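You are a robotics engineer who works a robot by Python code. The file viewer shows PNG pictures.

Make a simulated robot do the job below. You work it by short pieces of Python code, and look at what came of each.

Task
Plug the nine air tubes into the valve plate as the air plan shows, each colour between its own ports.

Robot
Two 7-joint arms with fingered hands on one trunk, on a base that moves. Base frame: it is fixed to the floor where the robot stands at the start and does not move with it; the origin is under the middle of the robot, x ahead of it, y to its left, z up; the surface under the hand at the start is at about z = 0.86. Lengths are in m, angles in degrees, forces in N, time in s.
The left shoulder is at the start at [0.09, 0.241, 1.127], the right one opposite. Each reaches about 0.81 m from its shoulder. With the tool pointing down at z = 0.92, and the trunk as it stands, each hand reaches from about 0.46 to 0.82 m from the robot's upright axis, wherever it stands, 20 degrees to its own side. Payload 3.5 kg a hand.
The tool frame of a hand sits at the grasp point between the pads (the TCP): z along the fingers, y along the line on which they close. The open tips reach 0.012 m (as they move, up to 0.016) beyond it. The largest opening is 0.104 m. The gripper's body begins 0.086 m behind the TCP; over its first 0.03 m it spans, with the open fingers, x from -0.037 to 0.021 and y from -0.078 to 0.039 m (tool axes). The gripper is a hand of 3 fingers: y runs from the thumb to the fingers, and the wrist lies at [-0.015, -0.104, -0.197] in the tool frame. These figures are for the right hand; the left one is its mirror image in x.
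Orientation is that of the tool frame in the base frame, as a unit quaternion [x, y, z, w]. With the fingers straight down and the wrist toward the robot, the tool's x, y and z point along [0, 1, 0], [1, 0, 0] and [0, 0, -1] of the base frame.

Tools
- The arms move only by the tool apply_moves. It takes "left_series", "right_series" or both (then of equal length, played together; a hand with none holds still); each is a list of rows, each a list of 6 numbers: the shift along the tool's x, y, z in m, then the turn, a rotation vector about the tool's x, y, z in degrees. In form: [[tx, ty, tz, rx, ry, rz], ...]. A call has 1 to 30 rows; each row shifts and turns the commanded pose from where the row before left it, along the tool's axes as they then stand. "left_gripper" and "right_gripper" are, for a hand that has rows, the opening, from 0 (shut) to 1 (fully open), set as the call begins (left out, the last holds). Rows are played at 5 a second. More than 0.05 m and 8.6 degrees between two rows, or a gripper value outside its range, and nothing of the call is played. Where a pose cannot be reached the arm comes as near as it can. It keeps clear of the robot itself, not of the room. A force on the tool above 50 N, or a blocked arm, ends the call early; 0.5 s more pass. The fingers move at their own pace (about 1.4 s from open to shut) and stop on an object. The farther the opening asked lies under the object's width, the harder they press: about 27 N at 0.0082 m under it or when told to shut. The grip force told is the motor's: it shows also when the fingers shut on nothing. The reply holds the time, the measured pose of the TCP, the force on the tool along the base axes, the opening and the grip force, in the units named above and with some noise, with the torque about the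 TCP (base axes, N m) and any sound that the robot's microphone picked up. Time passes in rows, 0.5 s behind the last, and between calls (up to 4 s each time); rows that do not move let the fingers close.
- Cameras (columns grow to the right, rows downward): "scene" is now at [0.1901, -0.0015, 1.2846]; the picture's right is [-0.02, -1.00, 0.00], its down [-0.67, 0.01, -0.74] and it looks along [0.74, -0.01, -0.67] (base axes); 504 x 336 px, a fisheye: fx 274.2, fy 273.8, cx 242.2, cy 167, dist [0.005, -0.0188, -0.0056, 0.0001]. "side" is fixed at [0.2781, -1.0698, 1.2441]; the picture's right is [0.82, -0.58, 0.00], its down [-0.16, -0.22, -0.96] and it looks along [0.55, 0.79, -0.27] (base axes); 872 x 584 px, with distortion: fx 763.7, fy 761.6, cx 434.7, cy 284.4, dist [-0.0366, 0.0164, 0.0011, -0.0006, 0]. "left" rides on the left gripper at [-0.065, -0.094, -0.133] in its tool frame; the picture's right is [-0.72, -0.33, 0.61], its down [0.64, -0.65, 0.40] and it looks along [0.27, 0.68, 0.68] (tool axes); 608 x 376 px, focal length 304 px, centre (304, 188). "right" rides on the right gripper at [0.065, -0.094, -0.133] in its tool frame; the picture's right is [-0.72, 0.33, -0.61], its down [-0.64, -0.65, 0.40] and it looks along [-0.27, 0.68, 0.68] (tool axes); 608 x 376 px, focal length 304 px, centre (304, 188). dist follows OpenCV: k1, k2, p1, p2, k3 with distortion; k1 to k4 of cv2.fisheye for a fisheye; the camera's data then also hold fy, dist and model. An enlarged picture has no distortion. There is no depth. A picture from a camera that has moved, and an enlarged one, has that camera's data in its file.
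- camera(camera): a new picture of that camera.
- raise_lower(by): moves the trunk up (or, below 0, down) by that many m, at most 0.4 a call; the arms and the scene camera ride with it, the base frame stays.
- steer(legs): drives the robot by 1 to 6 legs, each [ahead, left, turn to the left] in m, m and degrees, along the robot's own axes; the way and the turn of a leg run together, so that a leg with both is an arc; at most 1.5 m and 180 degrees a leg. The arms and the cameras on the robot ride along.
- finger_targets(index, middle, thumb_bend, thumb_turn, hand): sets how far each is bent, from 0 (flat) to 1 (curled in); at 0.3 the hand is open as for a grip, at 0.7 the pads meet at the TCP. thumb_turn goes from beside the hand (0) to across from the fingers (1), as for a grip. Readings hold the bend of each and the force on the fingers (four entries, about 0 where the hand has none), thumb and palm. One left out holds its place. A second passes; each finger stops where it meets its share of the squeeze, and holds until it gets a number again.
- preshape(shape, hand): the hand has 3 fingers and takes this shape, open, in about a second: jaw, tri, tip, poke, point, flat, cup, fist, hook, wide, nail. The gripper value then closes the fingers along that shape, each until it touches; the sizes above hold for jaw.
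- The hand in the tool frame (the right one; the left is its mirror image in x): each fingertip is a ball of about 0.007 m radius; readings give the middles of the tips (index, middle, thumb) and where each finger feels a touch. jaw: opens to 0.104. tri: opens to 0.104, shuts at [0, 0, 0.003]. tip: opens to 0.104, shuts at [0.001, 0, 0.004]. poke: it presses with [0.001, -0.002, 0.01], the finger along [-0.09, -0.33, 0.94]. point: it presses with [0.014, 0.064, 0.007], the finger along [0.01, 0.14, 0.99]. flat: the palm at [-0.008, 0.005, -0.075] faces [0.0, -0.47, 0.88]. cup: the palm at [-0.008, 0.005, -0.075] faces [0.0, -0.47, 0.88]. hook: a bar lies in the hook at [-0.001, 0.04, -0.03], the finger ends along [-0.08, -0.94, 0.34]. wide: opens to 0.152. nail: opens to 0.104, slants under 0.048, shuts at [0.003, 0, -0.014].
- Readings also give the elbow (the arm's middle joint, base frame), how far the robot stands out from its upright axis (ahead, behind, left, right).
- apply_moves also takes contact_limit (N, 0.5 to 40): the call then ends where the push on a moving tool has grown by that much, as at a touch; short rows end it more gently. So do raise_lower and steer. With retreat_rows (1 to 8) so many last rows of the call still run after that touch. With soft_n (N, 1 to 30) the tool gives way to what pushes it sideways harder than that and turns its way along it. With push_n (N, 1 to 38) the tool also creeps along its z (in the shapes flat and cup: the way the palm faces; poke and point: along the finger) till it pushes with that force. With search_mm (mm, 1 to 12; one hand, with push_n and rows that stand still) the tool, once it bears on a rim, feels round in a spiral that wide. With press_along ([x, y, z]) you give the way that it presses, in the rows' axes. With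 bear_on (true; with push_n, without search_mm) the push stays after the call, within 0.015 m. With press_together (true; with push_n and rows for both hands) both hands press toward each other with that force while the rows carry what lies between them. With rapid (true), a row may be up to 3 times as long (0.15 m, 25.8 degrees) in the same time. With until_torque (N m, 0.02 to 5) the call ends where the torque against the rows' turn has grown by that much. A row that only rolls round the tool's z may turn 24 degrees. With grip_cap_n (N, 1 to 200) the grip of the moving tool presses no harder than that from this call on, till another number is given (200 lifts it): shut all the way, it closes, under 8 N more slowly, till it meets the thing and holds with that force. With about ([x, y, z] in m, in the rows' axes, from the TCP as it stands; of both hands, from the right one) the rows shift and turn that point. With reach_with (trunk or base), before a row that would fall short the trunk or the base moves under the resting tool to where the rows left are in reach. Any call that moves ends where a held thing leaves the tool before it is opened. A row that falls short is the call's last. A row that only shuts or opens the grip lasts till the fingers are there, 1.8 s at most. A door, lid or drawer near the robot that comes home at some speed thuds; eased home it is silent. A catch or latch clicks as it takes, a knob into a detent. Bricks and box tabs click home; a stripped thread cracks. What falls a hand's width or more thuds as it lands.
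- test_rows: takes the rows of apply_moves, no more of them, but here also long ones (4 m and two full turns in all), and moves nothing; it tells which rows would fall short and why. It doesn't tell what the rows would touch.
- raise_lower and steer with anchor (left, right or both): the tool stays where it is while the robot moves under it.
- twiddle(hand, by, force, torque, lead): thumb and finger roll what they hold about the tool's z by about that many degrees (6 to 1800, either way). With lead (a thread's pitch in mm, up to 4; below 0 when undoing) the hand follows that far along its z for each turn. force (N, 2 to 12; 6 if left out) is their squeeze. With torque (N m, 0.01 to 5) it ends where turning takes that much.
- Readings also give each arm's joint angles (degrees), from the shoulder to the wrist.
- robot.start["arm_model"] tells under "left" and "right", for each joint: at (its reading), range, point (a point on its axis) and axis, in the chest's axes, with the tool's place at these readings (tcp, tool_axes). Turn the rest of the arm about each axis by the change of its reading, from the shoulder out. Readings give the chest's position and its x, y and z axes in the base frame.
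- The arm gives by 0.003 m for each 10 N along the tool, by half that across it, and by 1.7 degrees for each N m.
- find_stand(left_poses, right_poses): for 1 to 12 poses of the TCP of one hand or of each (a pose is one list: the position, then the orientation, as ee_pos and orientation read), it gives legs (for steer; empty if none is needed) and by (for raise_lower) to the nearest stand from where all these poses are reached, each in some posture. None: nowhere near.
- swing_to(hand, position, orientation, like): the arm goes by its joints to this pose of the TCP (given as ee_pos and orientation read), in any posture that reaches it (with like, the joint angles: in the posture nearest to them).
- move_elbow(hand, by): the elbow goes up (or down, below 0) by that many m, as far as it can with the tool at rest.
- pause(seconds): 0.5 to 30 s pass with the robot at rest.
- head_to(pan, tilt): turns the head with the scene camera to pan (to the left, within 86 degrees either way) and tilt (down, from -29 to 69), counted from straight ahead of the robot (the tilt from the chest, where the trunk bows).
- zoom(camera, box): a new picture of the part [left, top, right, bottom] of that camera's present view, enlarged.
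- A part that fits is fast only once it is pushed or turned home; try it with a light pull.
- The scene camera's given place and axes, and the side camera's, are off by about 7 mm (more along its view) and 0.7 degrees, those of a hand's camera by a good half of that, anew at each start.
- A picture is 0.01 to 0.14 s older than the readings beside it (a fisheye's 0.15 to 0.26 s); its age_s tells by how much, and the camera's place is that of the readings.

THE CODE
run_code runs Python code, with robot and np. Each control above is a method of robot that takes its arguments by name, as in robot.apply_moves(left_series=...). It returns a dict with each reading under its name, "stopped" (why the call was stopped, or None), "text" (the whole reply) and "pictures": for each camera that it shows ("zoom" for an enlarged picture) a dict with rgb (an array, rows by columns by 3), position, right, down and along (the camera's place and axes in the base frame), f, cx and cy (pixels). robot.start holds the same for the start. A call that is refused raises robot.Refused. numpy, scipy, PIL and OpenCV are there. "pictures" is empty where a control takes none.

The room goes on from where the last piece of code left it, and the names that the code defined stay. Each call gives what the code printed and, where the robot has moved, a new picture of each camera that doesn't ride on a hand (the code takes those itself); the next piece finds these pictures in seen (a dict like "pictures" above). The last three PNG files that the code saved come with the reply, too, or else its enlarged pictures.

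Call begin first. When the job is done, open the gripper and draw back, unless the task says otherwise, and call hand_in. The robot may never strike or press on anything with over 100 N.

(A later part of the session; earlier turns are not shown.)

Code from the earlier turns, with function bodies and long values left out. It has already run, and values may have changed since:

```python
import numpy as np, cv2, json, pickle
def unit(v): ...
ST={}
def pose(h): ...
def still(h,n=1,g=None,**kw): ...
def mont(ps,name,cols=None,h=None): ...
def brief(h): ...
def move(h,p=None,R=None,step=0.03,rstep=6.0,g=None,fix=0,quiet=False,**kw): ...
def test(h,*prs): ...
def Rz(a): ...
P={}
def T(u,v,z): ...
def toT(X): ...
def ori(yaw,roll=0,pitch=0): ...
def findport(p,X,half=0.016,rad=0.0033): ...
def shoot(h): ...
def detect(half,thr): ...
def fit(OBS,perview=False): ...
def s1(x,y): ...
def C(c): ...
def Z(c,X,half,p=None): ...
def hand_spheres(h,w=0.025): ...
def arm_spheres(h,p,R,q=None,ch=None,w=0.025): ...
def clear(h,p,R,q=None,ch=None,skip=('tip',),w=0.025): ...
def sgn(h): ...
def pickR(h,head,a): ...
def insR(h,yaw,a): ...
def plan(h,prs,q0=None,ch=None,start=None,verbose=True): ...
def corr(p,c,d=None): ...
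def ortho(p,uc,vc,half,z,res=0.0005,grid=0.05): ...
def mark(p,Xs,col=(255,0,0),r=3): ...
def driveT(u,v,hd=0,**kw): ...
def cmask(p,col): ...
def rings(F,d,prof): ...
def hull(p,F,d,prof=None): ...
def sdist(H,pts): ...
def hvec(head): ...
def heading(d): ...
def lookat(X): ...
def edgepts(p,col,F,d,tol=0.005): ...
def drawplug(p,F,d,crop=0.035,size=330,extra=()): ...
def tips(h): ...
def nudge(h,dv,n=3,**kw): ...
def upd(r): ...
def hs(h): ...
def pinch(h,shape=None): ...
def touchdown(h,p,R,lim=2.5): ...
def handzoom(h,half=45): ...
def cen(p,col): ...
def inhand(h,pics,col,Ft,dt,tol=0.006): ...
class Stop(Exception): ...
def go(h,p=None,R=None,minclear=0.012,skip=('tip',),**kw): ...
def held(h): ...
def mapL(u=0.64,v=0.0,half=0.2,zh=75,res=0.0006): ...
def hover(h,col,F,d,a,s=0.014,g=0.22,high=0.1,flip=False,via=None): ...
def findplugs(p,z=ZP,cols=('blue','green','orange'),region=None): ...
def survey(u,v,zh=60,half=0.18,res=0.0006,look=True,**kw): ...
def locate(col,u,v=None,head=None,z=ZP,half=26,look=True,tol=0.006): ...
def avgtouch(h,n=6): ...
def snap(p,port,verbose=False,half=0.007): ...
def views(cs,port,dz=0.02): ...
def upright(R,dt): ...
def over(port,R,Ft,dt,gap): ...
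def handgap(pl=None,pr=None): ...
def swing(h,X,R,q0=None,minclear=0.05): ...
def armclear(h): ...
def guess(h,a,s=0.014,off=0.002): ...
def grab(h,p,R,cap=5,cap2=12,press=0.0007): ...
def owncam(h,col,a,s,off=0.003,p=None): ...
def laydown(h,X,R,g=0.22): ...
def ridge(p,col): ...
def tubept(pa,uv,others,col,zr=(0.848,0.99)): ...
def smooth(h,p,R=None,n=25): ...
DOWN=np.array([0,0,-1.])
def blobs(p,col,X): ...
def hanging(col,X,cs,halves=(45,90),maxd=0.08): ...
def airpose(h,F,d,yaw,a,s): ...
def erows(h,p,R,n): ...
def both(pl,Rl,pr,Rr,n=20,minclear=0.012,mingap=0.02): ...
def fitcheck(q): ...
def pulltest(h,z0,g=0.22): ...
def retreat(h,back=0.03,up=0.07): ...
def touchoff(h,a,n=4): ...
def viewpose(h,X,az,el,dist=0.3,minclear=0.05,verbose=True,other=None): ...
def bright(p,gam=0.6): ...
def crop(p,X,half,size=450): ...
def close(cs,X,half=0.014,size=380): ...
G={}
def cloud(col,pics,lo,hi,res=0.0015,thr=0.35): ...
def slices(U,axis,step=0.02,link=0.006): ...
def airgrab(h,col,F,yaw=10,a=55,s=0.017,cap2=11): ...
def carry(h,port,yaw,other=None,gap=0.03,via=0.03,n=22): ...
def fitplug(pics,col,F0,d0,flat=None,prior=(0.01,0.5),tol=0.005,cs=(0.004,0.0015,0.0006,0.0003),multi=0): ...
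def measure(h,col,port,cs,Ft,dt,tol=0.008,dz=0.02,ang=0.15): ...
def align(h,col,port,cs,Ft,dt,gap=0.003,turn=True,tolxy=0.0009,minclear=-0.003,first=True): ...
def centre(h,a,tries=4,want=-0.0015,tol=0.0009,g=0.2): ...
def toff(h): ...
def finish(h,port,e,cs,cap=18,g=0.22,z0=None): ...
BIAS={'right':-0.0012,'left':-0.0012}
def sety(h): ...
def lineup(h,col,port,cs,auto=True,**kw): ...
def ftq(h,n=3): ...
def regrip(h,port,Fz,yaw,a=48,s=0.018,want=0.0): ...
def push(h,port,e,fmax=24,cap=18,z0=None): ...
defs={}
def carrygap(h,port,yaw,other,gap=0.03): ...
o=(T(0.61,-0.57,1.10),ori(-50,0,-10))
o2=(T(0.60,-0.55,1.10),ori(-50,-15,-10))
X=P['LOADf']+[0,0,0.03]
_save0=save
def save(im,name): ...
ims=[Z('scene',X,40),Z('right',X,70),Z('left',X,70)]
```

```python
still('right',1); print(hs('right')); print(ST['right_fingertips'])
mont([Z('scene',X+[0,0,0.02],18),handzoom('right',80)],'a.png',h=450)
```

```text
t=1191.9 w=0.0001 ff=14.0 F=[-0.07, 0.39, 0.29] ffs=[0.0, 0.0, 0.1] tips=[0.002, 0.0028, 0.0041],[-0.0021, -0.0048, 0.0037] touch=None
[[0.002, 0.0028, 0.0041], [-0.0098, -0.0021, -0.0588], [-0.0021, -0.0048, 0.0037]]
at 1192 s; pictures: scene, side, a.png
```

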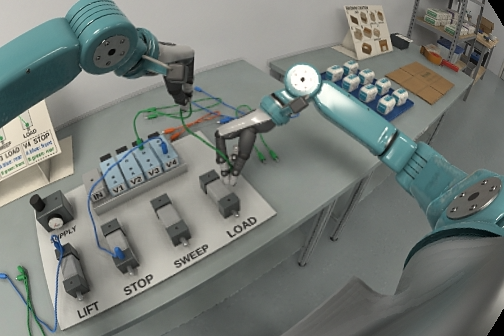

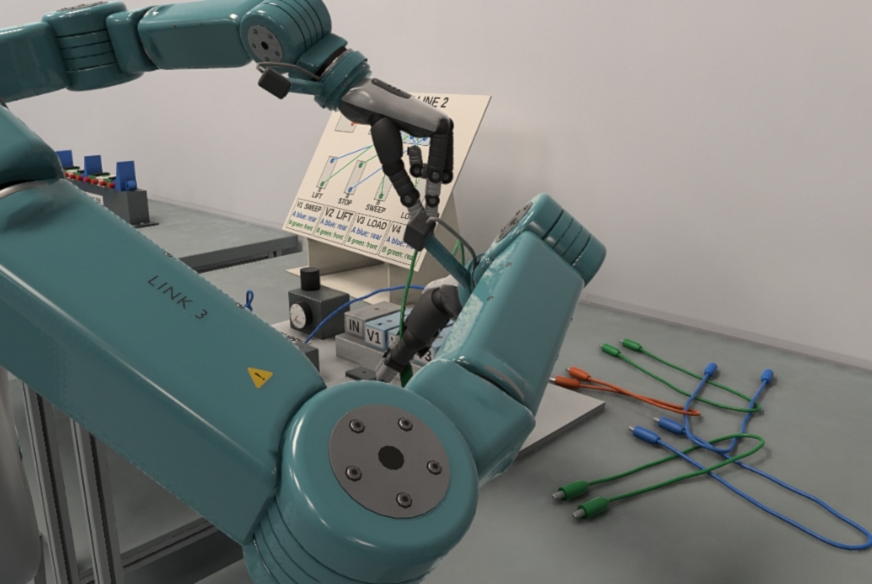

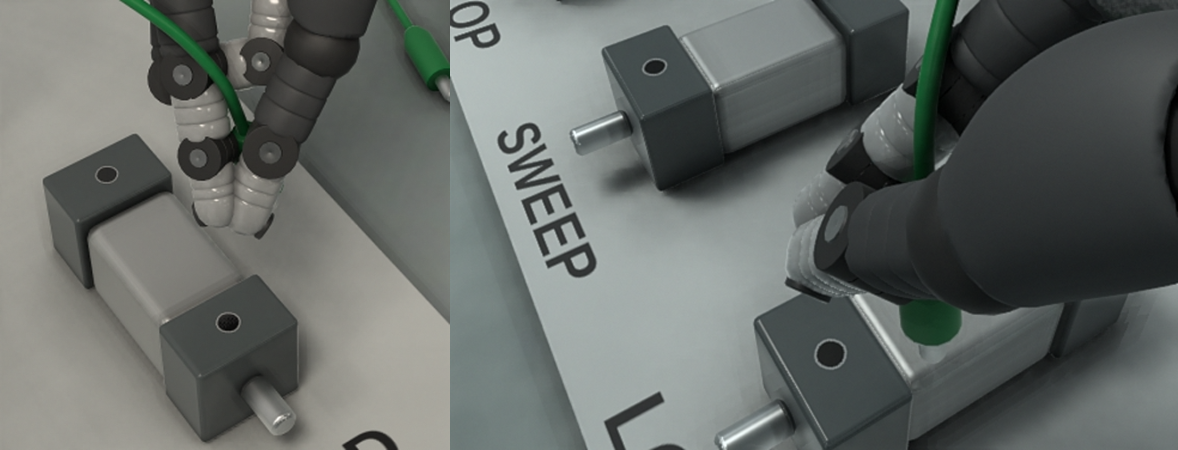

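```python
pR,RR=pose('right')
both(T(0.60,-0.57,1.145),ori(-50,0,-10),T(0.60,-0.56,0.975),insR('right',40,50),n=14)
still('right',5,g=0.36)
pR,RR=pose('right'); b=-unit(RR[:,2]*[1,1,0])
go('right',pR+b*0.09+[0,0,0.02],RR,step=0.012,quiet=True)
upd(robot.pause(seconds=12)); print(brief('left'))
X=T(0.62,-0.55,0.95); lookat(X)
F,d,ims,q=hanging('green',X,['scene','right'],maxd=0.06)
mont(ims+[Z('scene',X,50),Z('right',X,90)],'b.png',h=380)
```

```text
left p=[ 0.6964 -0.4498  1.1454] z=[ 0.13 -0.11 -0.99] y=[ 0.76 -0.63  0.17] F=[0.8, 0.5, -0.5] w=0.0 ff=9.4 q=[113.9, -4.2, -87.6, 75.2, 79.1, -55.6, 37.6]
hanging [ 0.6085 -0.5558  0.9459] [ 0.06  0.05 -1.  ] [(171, 0.95), (171, 0.85)]
at 1215 s; pictures: scene, side, b.png
```

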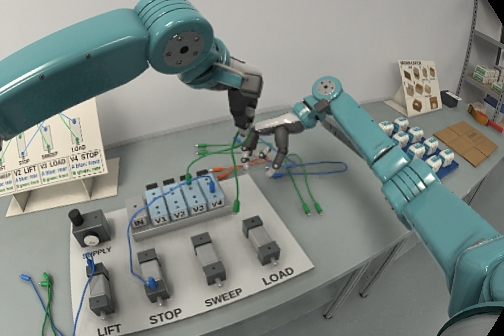

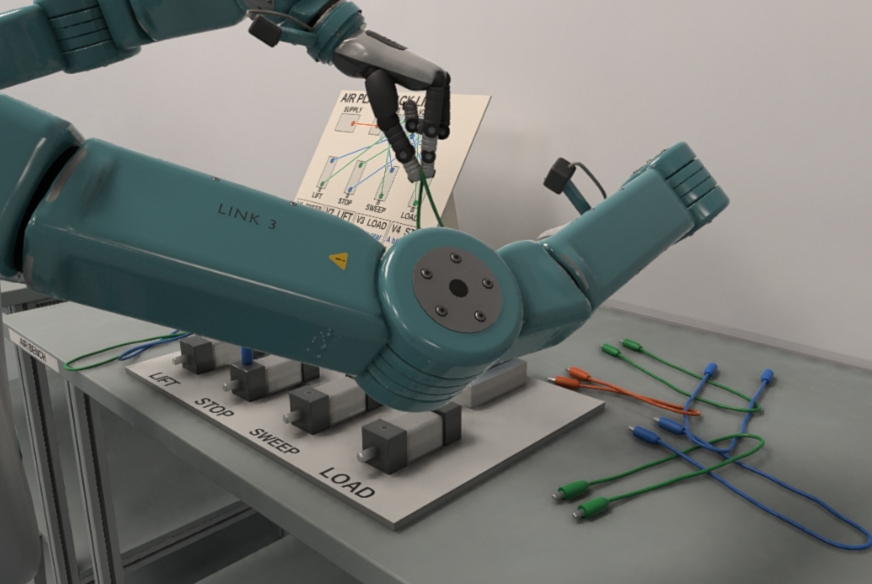

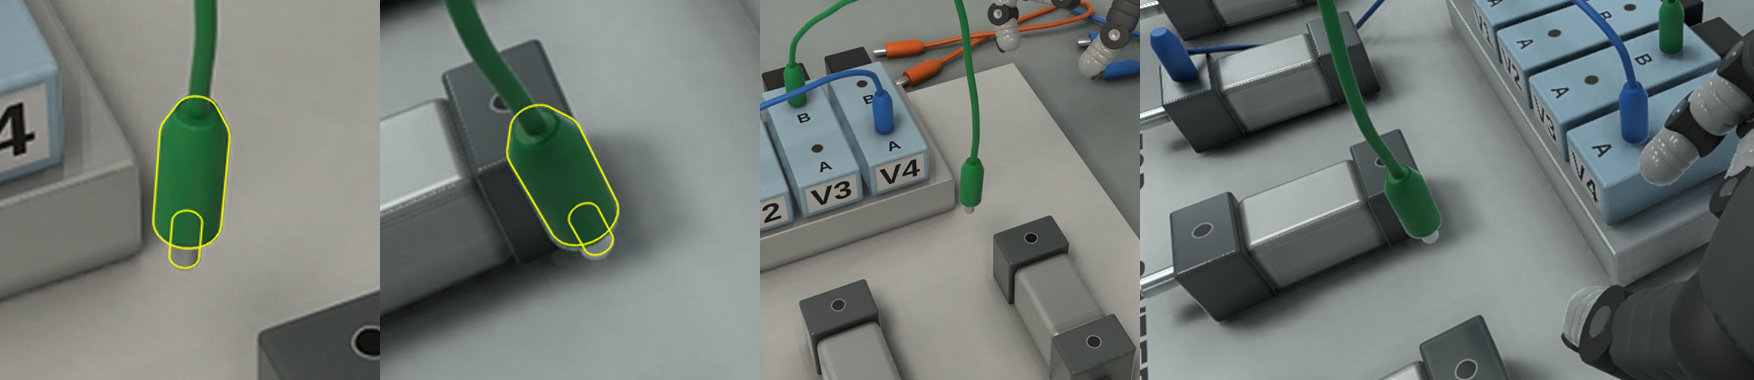

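```python
centre.__defaults__=(4,0.0,0.0008,0.2); BIAS['right']=BIAS['left']=0.0
ims=airgrab('right','green',F,yaw=40,a=50,cap2=7.9)
print([round(touchoff('right',50,3)*1000,1) for i in range(4)],hs('right'))
mont(ims,'a.png',h=300)
```

```text
air off -0.4 [(260, 0.63)]
touch off -3.2; touch off 2.7; touch off -4.5; touch off 5.1; touch off -1.5; t=1255.5 w=0.0058 ff=8.1 F=[0.11, -0.05, 0.03] ffs=[7.5, 0.0, 7.6] tips=[0.0018, 0.0095, 0.004],[0.001, -0.0121, 0.0021] touch=[[0.0005, 0.0056, 0.0044], None, [0.0, -0.0056, 0.0012]]
[-1.9, -1.9, -2.0, -2.9] t=1259.3 w=0.0064 ff=8.0 F=[0.13, -0.32, -0.37] ffs=[8.0, 0.0, 8.0] tips=[0.0014, 0.0101, 0.0041],[0.0022, -0.0126, 0.0035] touch=[[-0.0001, 0.0047, 0.0036], None, [0.0013, -0.0071, 0.0022]]
at 1259 s; pictures: scene, side, a.png
```

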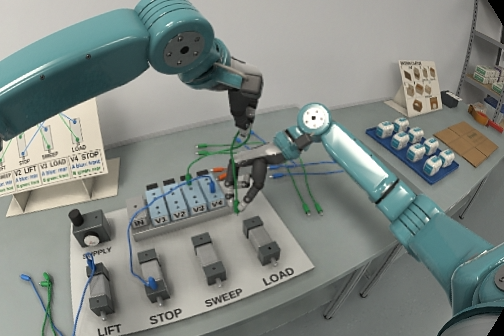

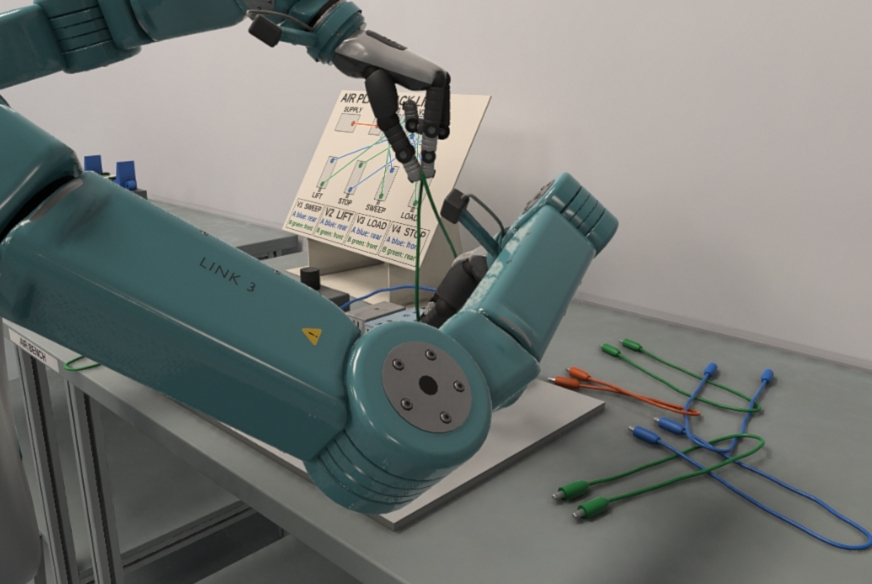

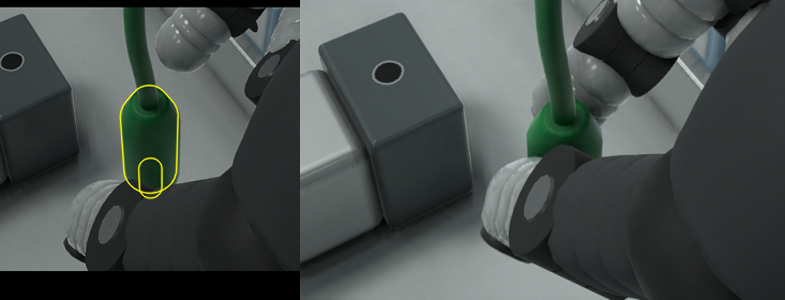

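```python
open('lib30.py','w').write('''
def centre(h,a,tries=4,want=0.0,tol=0.0008,g=0.2,gain=0.4):
    for i in range(tries+1):
        o=touchoff(h,a,6); print('touch off %.1f'%(o*1000),end='; ')
        if abs(o-want)<tol or i==tries: return o
        nv=pose(h)[1]@np.array([sgn(h)*np.sin(np.radians(a)),0,np.cos(np.radians(a))])
        still(h,3,g=g); nudge(h,nv*np.clip((o-want)*gain,-0.002,0.002),12); still(h,10,g=0.0,grip_cap_n=4)
        if not held(h): raise Stop('no hold')
def regrip(h,port,Fz,yaw,a=48,s=0.018,want=0.0):
    F=P[port]+[0,0,Fz]; p,R,nv=airpose(h,F,DOWN,yaw,a,s)
    go(h,p-nv*0.04+[0,0,0.03],R,g=0.24,quiet=True,minclear=0.005); go(h,p-nv*0.025,R,fix=1,quiet=True,minclear=0.003)
    r=move(h,p,R,step=0.005,contact_limit=4,quiet=True)
    if r['stopped']: raise Stop('regrip touch')
    move(h,p,R,fix=1,quiet=True)
    still(h,10,g=0.0,grip_cap_n=4); G[h]=guess(h,a,s,0)
    if not held(h): raise Stop('no hold')
    centre(h,a,want=want,tol=0.0008,gain=0.8); print(hs(h))
    return pose(h)[0][2]+0.011-Fz
''')
exec(open('lib30.py').read())
centre('right',50)
still('right',5,g=0.0,grip_cap_n=7.9)
print([round(touchoff('right',50,4)*1000,1) for i in range(5)],hs('right'))
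```

```text
touch off -2.9; touch off -0.6; [0.2, 0.3, 0.5, 0.3, 0.0] t=1277.3 w=0.0065 ff=7.5 F=[-0.03, -0.61, 0.47] ffs=[8.0, 0.0, 8.1] tips=[0.0011, 0.0103, 0.0038],[-0.0003, -0.0118, 0.0029] touch=[[0.0007, 0.0064, 0.004], None, [0.0, -0.0069, 0.0028]]
at 1277 s; pictures: scene, side
```

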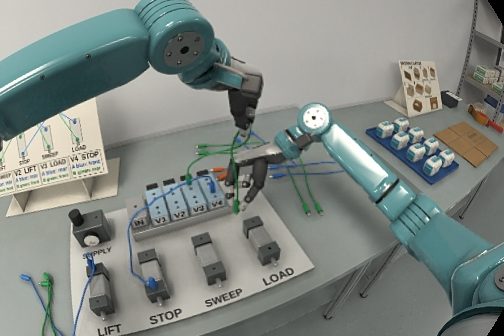

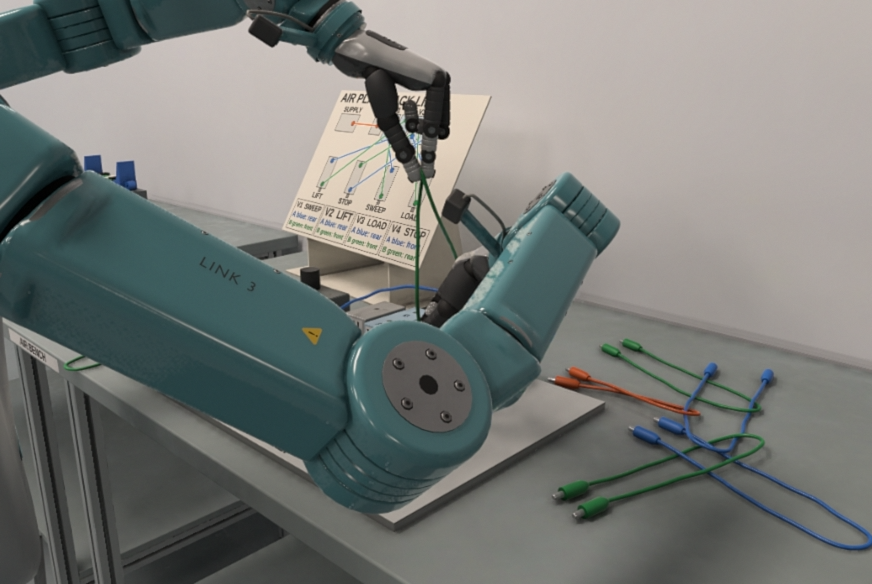

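```python
sety('right')
for o in [(T(0.555,-0.55,1.085),ori(-50,-20,-10)),(T(0.565,-0.54,1.08),ori(-45,-25,-10)),(T(0.56,-0.54,1.08),ori(-30,-30,-10))]:
    print(carrygap('right','LOADf',40,o,0.0),carrygap('right','LOADf',40,o,0.03), test('left',o).split('\n')[0][:60])
o=(T(0.565,-0.54,1.08),ori(-45,-25,-10))
carry('right','LOADf',40,o,gap=0.02,via=0.01)
print(touchoff('right',50,4))
X=P['LOADf']+[0,0,0.03]
mont([Z('scene',X,25),Z('right',X,70),Z('left',X,60)],'a.png',h=380)
```

```text
(0.073, 0.153) (0.048, 0.125) every row is in reach
(0.074, 0.154) (0.051, 0.128) every row is in reach
(0.076, 0.153) (0.055, 0.126) every row is in reach
gap 0.051 t=1283.2 w=0.0065 ff=7.8 F=[0.1, 0.0, 0.1] ffs=[8.0, 0.0, 8.1] tips=[0.0011, 0.0094, 0.0039],[-0.0003, -0.0118, 0.0029] touch=[[0.0004, 0.0057, 0.0038], None, [0.0004, -0.0071, 0.0035]] right p=[ 0.6243 -0.4885  0.9517] z=[-0.5   0.41 -0.76] y=[ 0.64  0.77 -0.  ] F=[0.1, 0.0, 0.1] w=0.0065 ff=7.8 q=[31.8, 51.3, -19.9, 101.5, 100.7, -75.9, -3.3] (0.1516, 'fore', 'table')
-0.00033547573689610713
at 1285 s; pictures: scene, side, a.png
```

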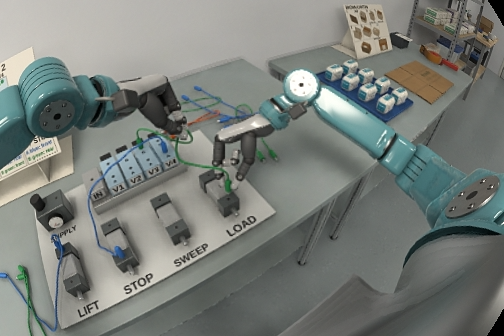

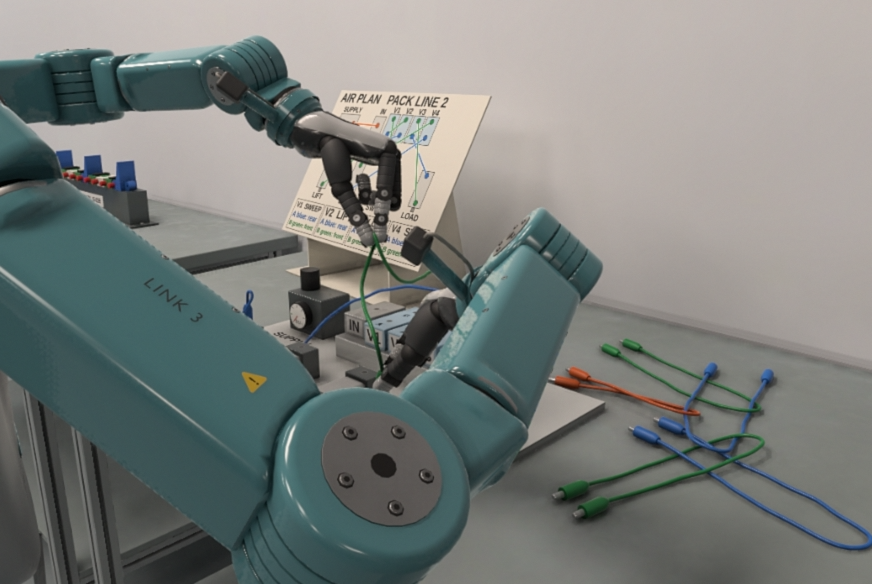

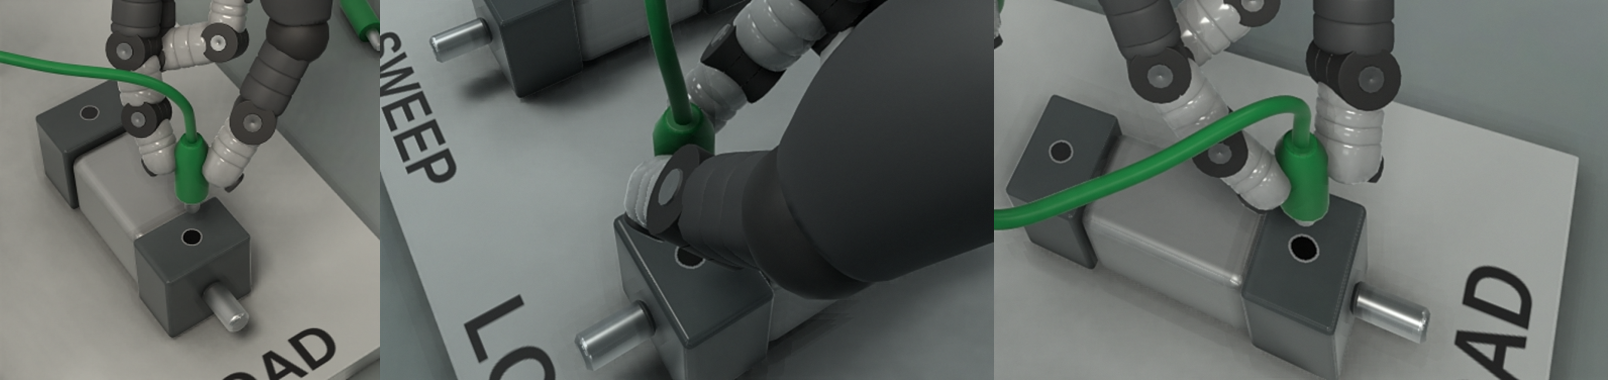

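```python
lineup('right','green','LOADf',['scene','left','right'],auto=False)
print(G['e'],touchoff('right',50,4))
```

```text
no port seen
a=51 ytilt=1 s=18.1 off=-0.9 offy=0.2 | tilt=1.6 tip [-1.1 -0.4 19. ] [(226, 0.65), (173, 0.61), (148, 0.53)] [(2, [-0.9, 0.7]), (2, [-0.8, 0.7]), None]
  no port seen
a=52 ytilt=-2 s=18.3 off=-0.7 offy=-0.1 | tilt=2.5 tip [-1.  -1.3  5.3] [(222, 0.67), (168, 0.49), (151, 0.44)] [(2, [-0.9, 0.8]), (2, [-0.8, 0.8]), None]
  no port seen
a=51 ytilt=-3 s=17.1 off=-1.3 offy=0.2 | tilt=3.0 tip [-1.1 -1.   4.4] [(223, 0.74), (167, 0.69), (151, 0.4)] [(2, [-0.9, 0.7]), (2, [-0.7, 0.8]), None]
  no port seen
a=51 ytilt=-2 s=19.3 off=-0.4 offy=-1.1 | tilt=2.4 tip [ 0.7 -0.7  2.5] [(222, 0.73), (166, 0.61), (151, 0.48)] [(2, [-0.8, 0.7]), (2, [-0.7, 0.7]), None]
  no port seen
a=51 ytilt=-2 s=20.0 off=-2.5 offy=-0.7 | tilt=2.4 tip [ 0.7 -0.5  3.7] [(222, 0.73), (165, 0.63), (153, 0.54)] [(2, [-0.9, 0.7]), (2, [-0.8, 0.7]), None]
[-0.0008  0.0003 -0.0037] -0.0005353689570165318
at 1290 s; pictures: scene, side, b.png
```

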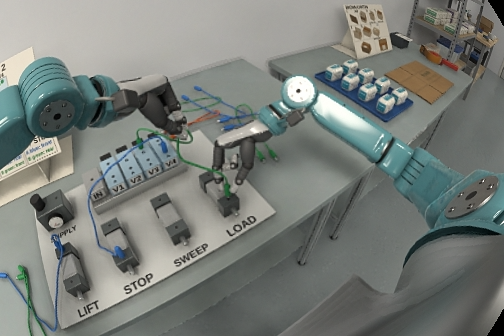

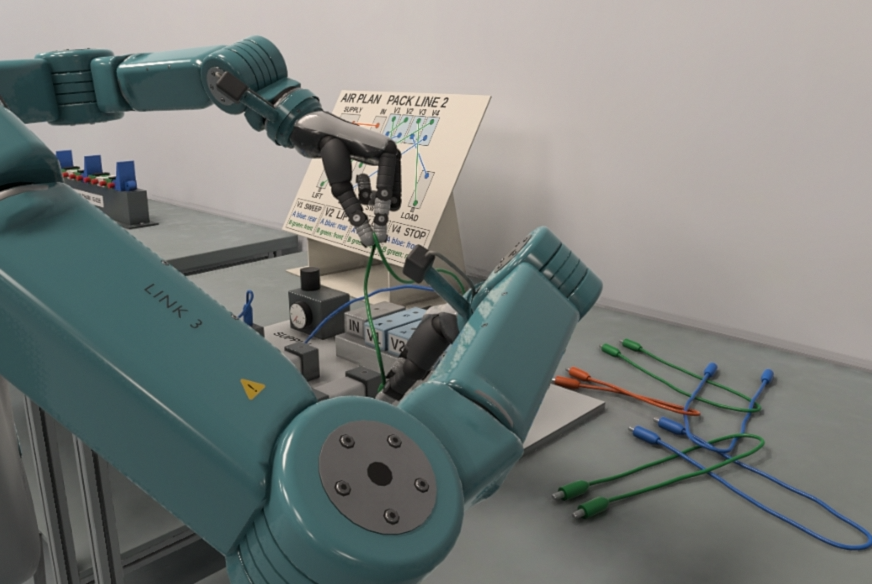

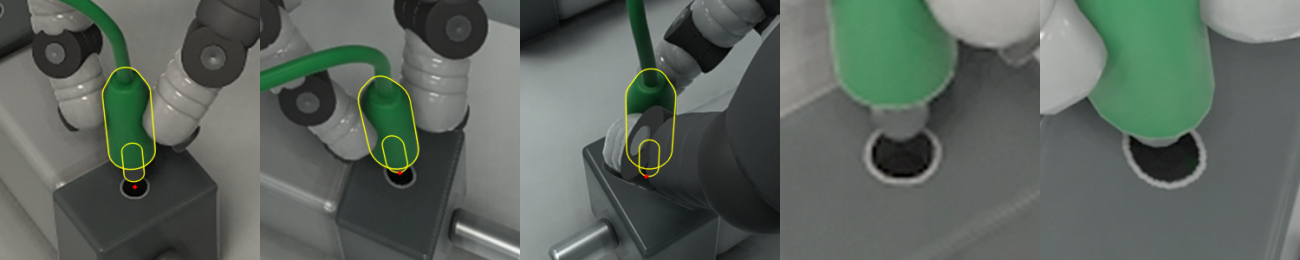

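```python
mont(finish('right','LOADf',G['e'],['scene','left']),'a.png')
```

```text
push 1.8:0.0(-0.1,-0.0)[-0] 2.4:0.2(-0.0,-0.3)[-1] 3.7:0.1(0.0,-0.0)[-0] 4.7:0.9(0.7,0.1)[1] 5.6:1.4(0.5,0.1)[-0] 6.9:2.4(0.4,0.5)[2] 5.5:2.9(0.2,-0.1)[2] 6.9:3.8(0.3,0.1)[0] 8.4:4.2(0.1,0.5)[0] 9.0:5.7(-0.2,-0.1)[-2] firm 10.0:7.5(-0.9,-1.2)[-1] 10.1:7.2(-0.8,-0.6)[-1] 11.8:9.2(-0.2,-0.4)[1] 11.6:11.1(-0.2,-0.2)[1] 13.8:9.1(0.4,-0.2)[1] 13.5:8.8(-0.5,-0.4)[0] SNAP
pull 13.2:5.7 13.9:1.8 13.7:0.6 13.4:0.1 13.3:-0.2 12.7:-2.9 HOLDS
at 1323 s; pictures: scene, side, a.png
```

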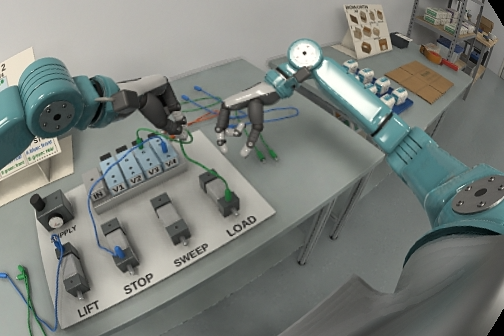

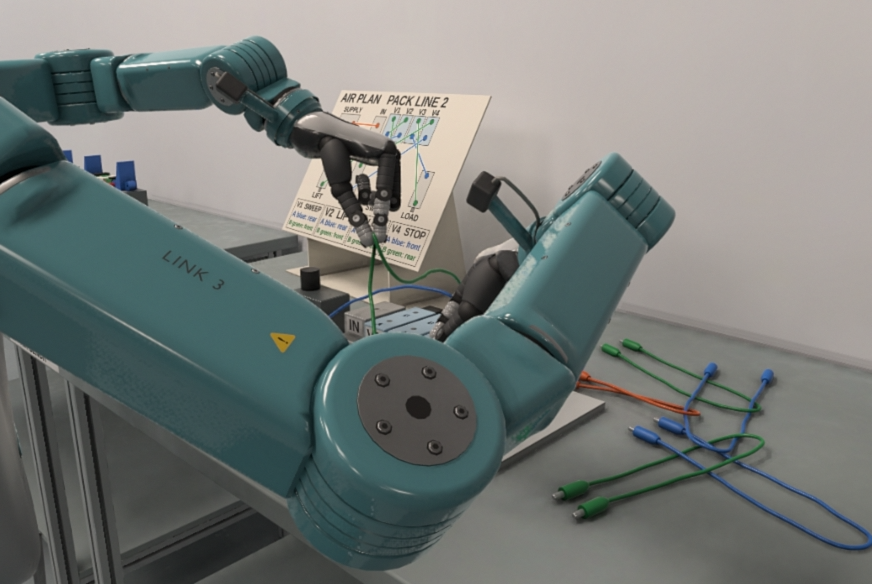

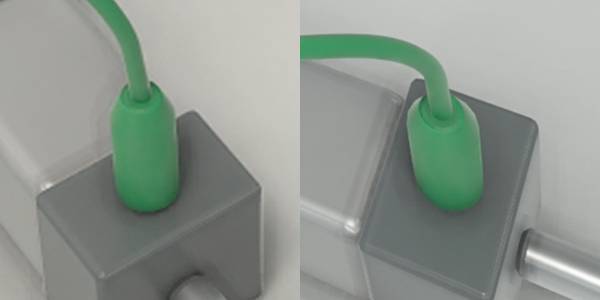

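```python
go('right',T(0.56,-0.84,1.12),insR('right',20,60),quiet=True); print(brief('right'))
tg=(T(0.605,-0.665,1.035),ori(-55,-30,-10)); print(test('left',tg).split('\n')[0], handgap(pl=tg))
smooth('left',*tg,n=16); print(brief('left'))
still('left',6,g=0.6)
p0,R0=pose('left'); go('left',p0-R0[:,2]*0.07,R0,step=0.012,quiet=True)
go('left',T(0.56,-0.40,1.2),ori(-30,-20,-10),quiet=True)
lookat(T(0.62,-0.5,0.9)); mont([Z('scene',T(0.62,-0.55,0.92),90),C('left')],'a.png',h=500)
```

```text
right p=[ 0.7082 -0.7214  1.1194] z=[-0.26  0.43 -0.87] y=[ 0.86  0.51 -0.  ] F=[-0.3, -0.5, -0.5] w=0.0241 ff=0.1 q=[56.8, 68.1, -11.2, 72.6, 102.9, -97.9, -8.7]
every row is in reach 0.152
left p=[ 0.7195 -0.5423  1.0366] z=[-0.22 -0.48 -0.85] y=[ 0.77 -0.62  0.15] F=[1.2, 0.2, 0.0] w=0.0 ff=10.2 q=[91.9, -21.9, -82.7, 35.4, 107.0, -43.1, 3.9]
at 1336 s; pictures: scene, side, a.png
```

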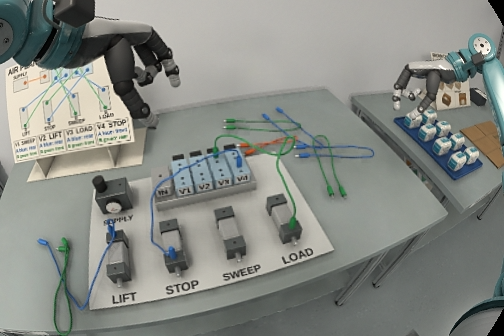

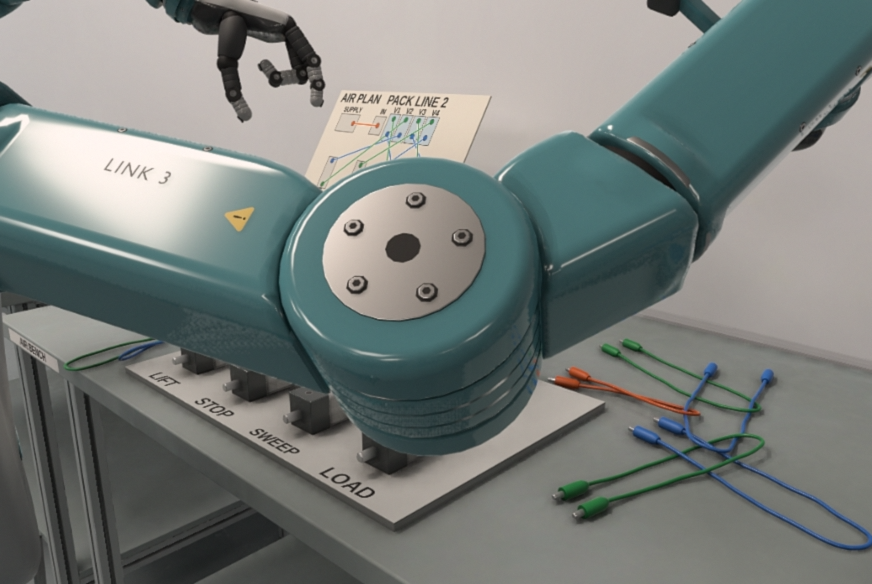

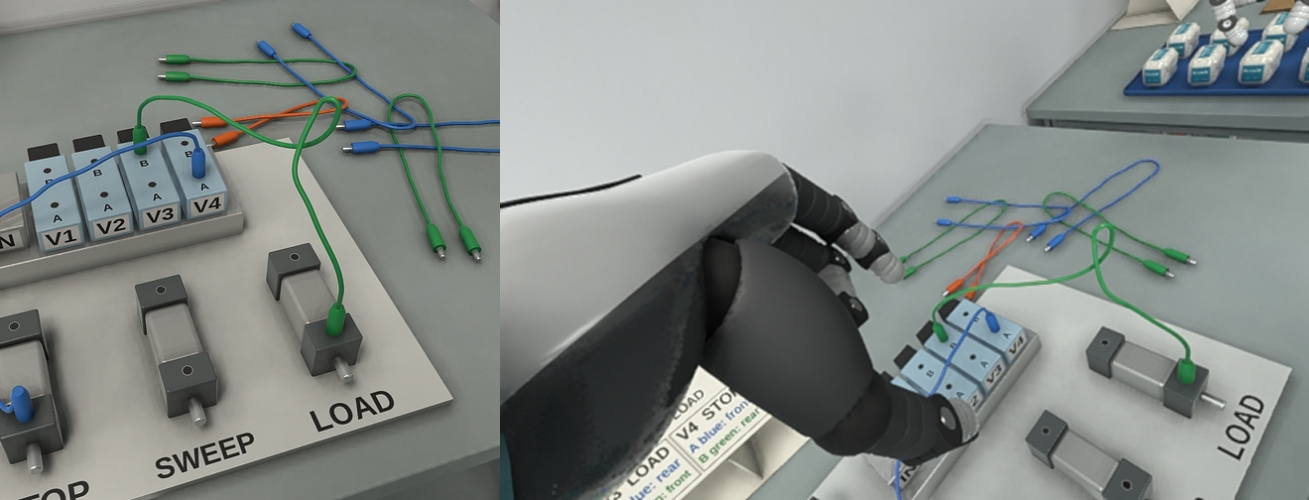

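```python
go('right',T(0.56,-0.66,1.25),ori(20,15,-10),quiet=True)
go('left',T(0.52,-0.20,1.22),ori(-15,-25,-10),quiet=True)
driveT(0.09,-0.14)
lookat(T(0.53,-0.08,0.86))
p=Z('scene',T(0.54,-0.09,0.86),75)
pv,Rv=viewpose('left',T(0.53,-0.08,0.86),95,28,0.30)
go('left',pv,Rv,quiet=True); print(brief('left'))
pl=Z('left',T(0.53,-0.08,0.86),140)
mont([ortho(p,0.54,-0.09,0.16,0.856,0.0005),pl],'a.png',h=640)
```

```text
base [ 0.0891 -0.1405] 0.2
view [0.6066 0.0641 0.9205] [ 0.49 -0.12 -0.86] [ 48.  51. -42. 101.  91. -62. -83.] 43 (0.0551, 0.498)
left p=[0.5847 0.1768 0.9201] z=[ 0.5  -0.03 -0.86] y=[-0.03 -1.    0.02] F=[1.0, 1.2, -0.4] w=0.0622 ff=0.0 q=[87.7, 59.4, -97.3, 99.9, 116.9, -36.9, -91.7]
at 1347 s; pictures: scene, side, a.png
```

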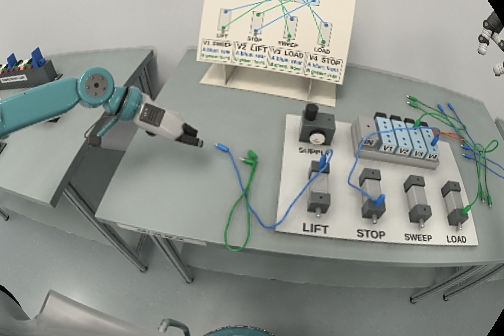

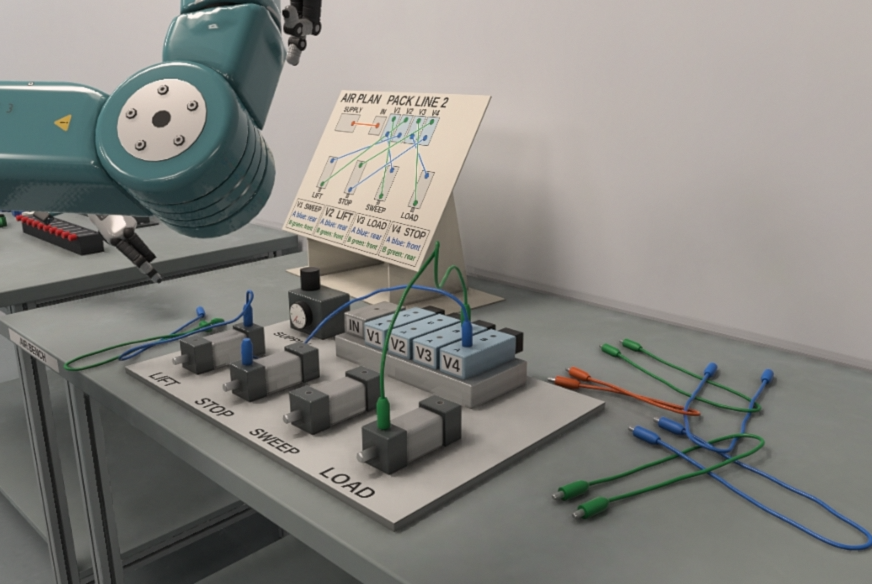

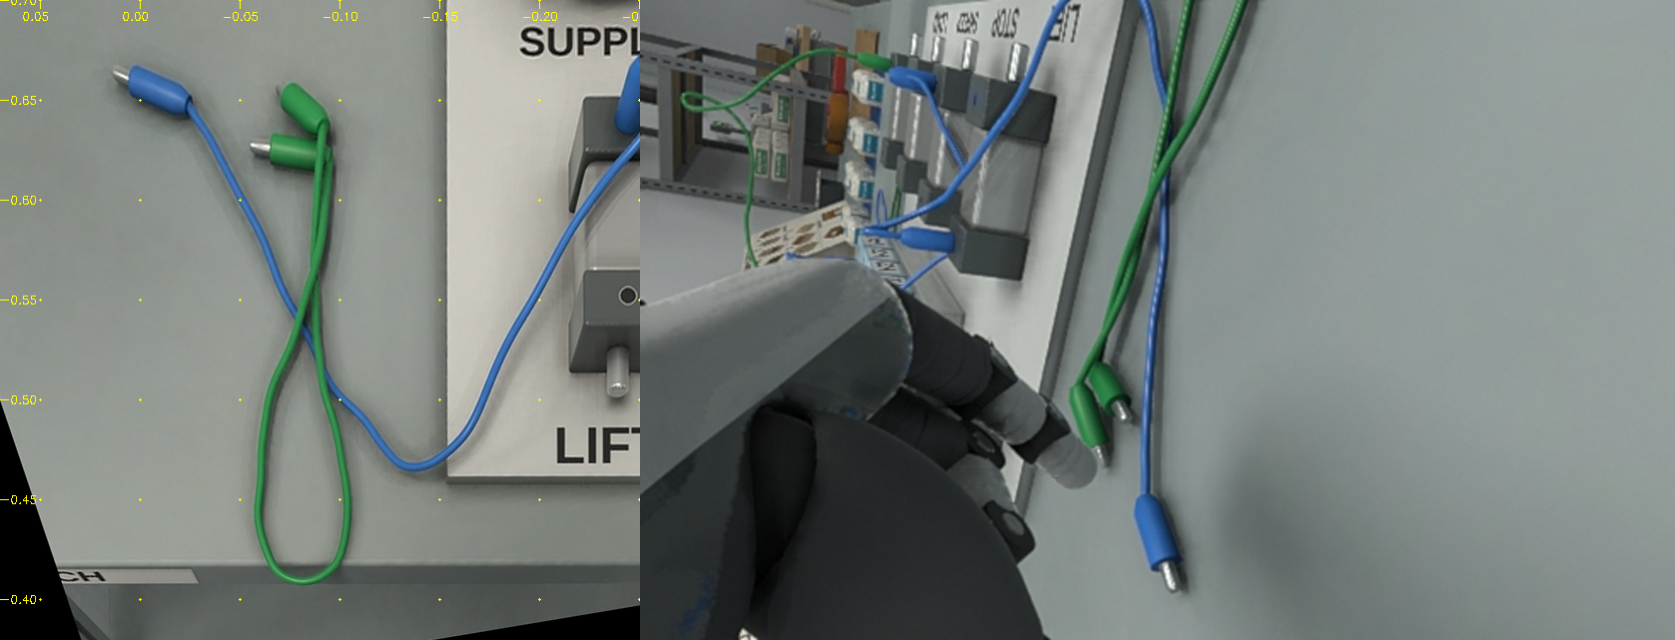

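```python
Xc=T(0.5,-0.08,0.86)
p1=Z('scene',Xc,55); p2=Z('side',Xc,75); p3=C('left')
U=cloud('green',[p1,p2],(0.40,-0.12,0.846),(0.62,-0.04,0.885),res=0.001); slices(U,0,0.015)
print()
U=cloud('green',[p1,p3],(0.40,-0.12,0.846),(0.62,-0.04,0.885),res=0.001,thr=0.2); slices(U,0,0.015)
mont([p2,p3],'a.png',h=450)
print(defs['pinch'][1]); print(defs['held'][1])
```

```text
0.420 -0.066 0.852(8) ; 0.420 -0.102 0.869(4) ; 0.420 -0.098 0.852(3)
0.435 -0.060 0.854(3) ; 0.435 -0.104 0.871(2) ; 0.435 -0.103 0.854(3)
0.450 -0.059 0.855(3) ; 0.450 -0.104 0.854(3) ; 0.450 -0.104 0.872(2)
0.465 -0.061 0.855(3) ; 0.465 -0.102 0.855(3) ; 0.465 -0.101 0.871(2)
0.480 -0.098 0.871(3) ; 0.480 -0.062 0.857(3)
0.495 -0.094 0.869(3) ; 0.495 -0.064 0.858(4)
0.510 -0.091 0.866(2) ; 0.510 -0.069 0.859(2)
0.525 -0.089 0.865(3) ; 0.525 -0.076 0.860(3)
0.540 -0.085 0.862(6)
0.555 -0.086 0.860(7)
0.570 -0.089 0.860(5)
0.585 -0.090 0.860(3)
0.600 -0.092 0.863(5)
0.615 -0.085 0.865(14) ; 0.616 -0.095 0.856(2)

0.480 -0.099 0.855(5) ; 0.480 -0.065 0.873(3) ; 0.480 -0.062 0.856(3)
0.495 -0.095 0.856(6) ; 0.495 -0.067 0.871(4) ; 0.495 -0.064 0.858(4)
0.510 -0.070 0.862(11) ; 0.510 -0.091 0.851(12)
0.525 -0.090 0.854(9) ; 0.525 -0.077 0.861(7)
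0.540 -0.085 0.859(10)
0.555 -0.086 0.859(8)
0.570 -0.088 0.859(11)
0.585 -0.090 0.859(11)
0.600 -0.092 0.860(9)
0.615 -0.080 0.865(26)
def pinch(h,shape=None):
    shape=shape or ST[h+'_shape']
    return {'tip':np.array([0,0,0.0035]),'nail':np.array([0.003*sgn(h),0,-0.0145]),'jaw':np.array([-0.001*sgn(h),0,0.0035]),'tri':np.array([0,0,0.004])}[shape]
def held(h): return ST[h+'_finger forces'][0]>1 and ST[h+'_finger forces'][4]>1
at 1347 s; pictures: a.png
```

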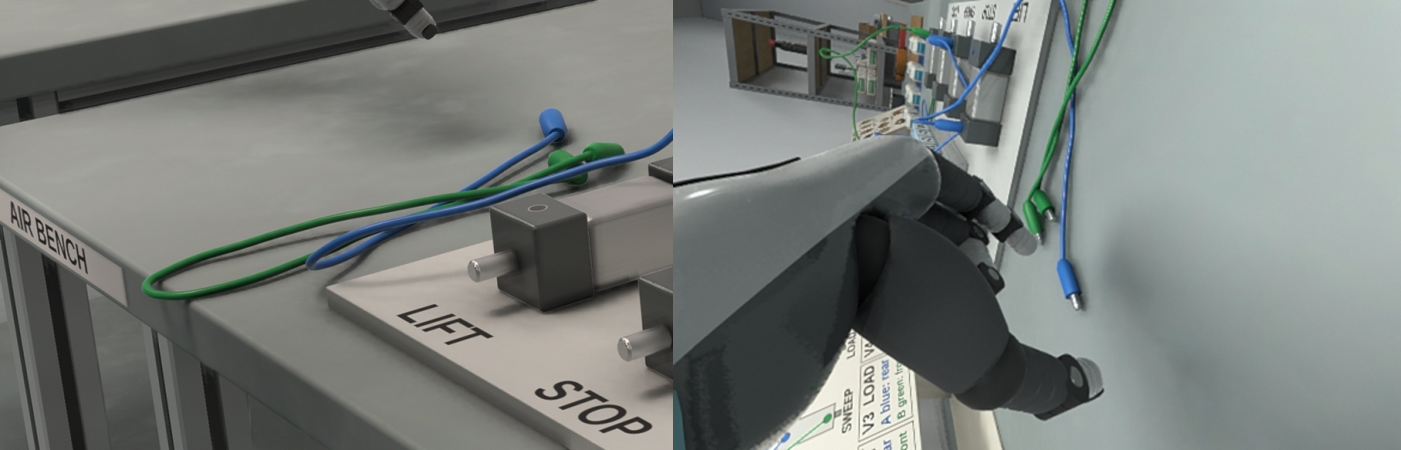

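```python
go('left',T(0.56,0.10,1.08),ori(-30,-25,-10),quiet=True)
upd(robot.preshape(shape='nail',hand='right')); print(ST['right_shape'])
R=ori(88,0,0); X=T(0.472,-0.0615,0.8545); p=X-R@pinch('right')
print(test('right',(p+[0,0,0.15],R),(p,R)).split('\n')[0], clear('right',p,R,skip=('tip','fing','thumb')), handgap(pr=(p,R)))
go('right',p+[0,0,0.17],R,g=0.17,quiet=True); print(brief('right'))
go('right',p+[0,0,0.03],R,fix=1,quiet=True); print(brief('right'),hs('right'))
lookat(X)
mont([Z('scene',X+[0,0,0.01],25),Z('right',X+[0,0,0.01],60),Z('side',X+[0,0,0.01],40)],'a.png',h=400)
```

```text
nail
every row is in reach (0.012, 'mid', 'table') 0.183
right p=[0.4764 0.028  1.0085] z=[ 0.  0. -1.] y=[-0.15  0.99 -0.  ] F=[0.8, -0.2, -0.2] w=0.0189 ff=0.1 q=[72.1, 10.5, -60.5, 106.4, 72.3, -81.9, -3.5]
right p=[0.4782 0.0285 0.8712] z=[-0.01 -0.   -1.  ] y=[-0.15  0.99  0.  ] F=[0.1, 0.1, -0.5] w=0.0189 ff=0.0 q=[58.2, 13.6, -68.8, 100.3, 62.0, -68.5, -13.8] t=1357.3 w=0.0189 ff=0.0 F=[0.1, 0.1, -0.5] ffs=[0.0, 0.0, 0.0] tips=[0.003, 0.0167, -0.0143],[0.0021, -0.0173, -0.0145] touch=None
at 1358 s; pictures: scene, side, a.png
```

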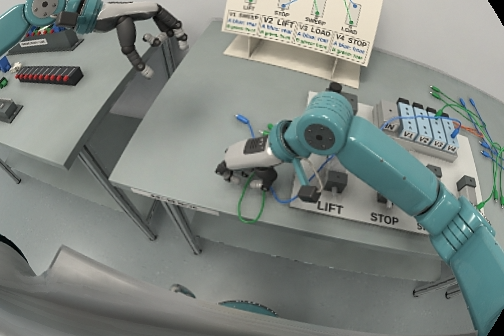

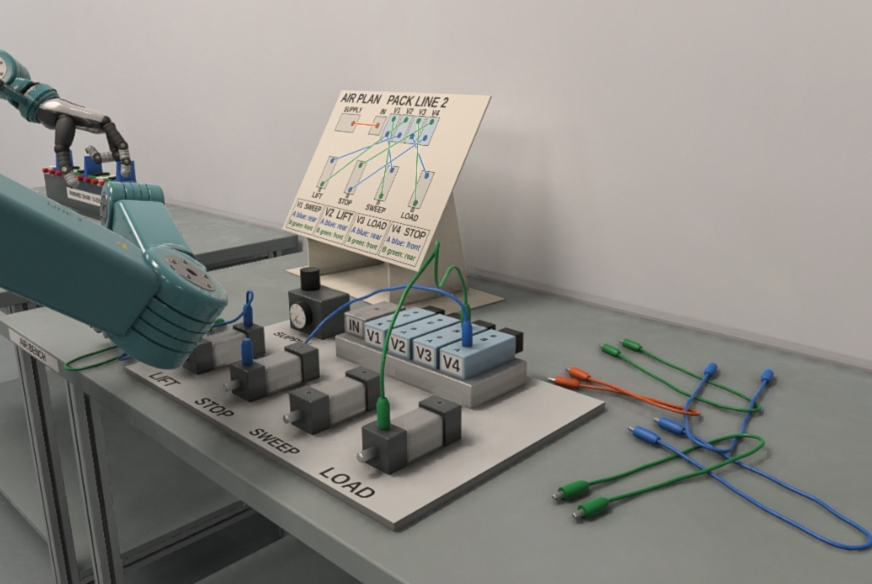

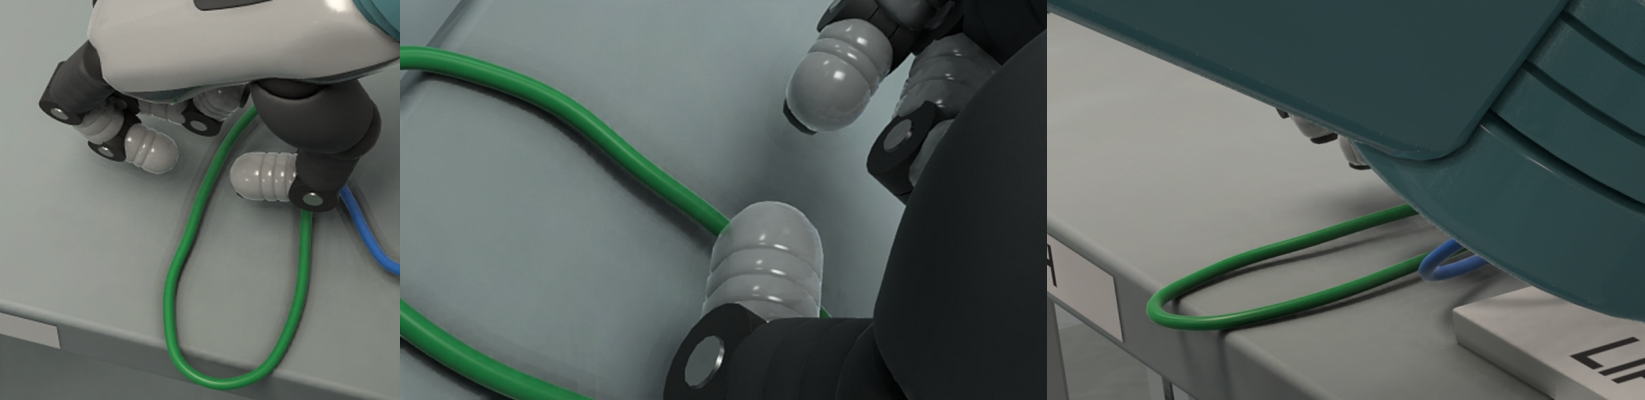

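```python
touchdown('right',p+[0,0,0.002],R); 
nudge('right',[0,0,-0.0005],2); print(brief('right'))
im=[Z('scene',X,14),handzoom('right',60)]
still('right',10,g=0.0,grip_cap_n=5); print(hs('right'))
im+=[Z('scene',X,14),handzoom('right',60)]
p0,R0=pose('right'); move('right',p0+[0,0,0.025],R0,step=0.004,quiet=True); print(hs('right'))
im+=[Z('scene',X+[0,0,0.025],20),handzoom('right',60)]
mont(im,'a.png',h=300,cols=4)
```

```text
down True [0.8569 0.8585]
right p=[0.4794 0.0284 0.8431] z=[-0.  0. -1.] y=[-0.15  0.99  0.  ] F=[0.3, 0.4, 2.4] w=0.0181 ff=0.0 q=[55.6, 13.5, -70.2, 97.6, 60.0, -65.2, -16.0]
t=1365.8 w=0.0002 ff=5.2 F=[0.11, 0.3, 3.15] ffs=[1.7, 0.1, 1.3] tips=[0.0034, 0.0049, -0.014],[0.001, -0.0094, -0.0142] touch=[[0.0067, 0.0083, -0.0066], None, [-0.0013, -0.0054, -0.0065]]
t=1367.5 w=0.0002 ff=4.8 F=[0.5, -1.5, -0.6] ffs=[0.1, 0.1, 0.0] tips=[0.0039, 0.0056, -0.0132],[0.002, -0.0086, -0.014] touch=None
at 1368 s; pictures: scene, side, a.png
```

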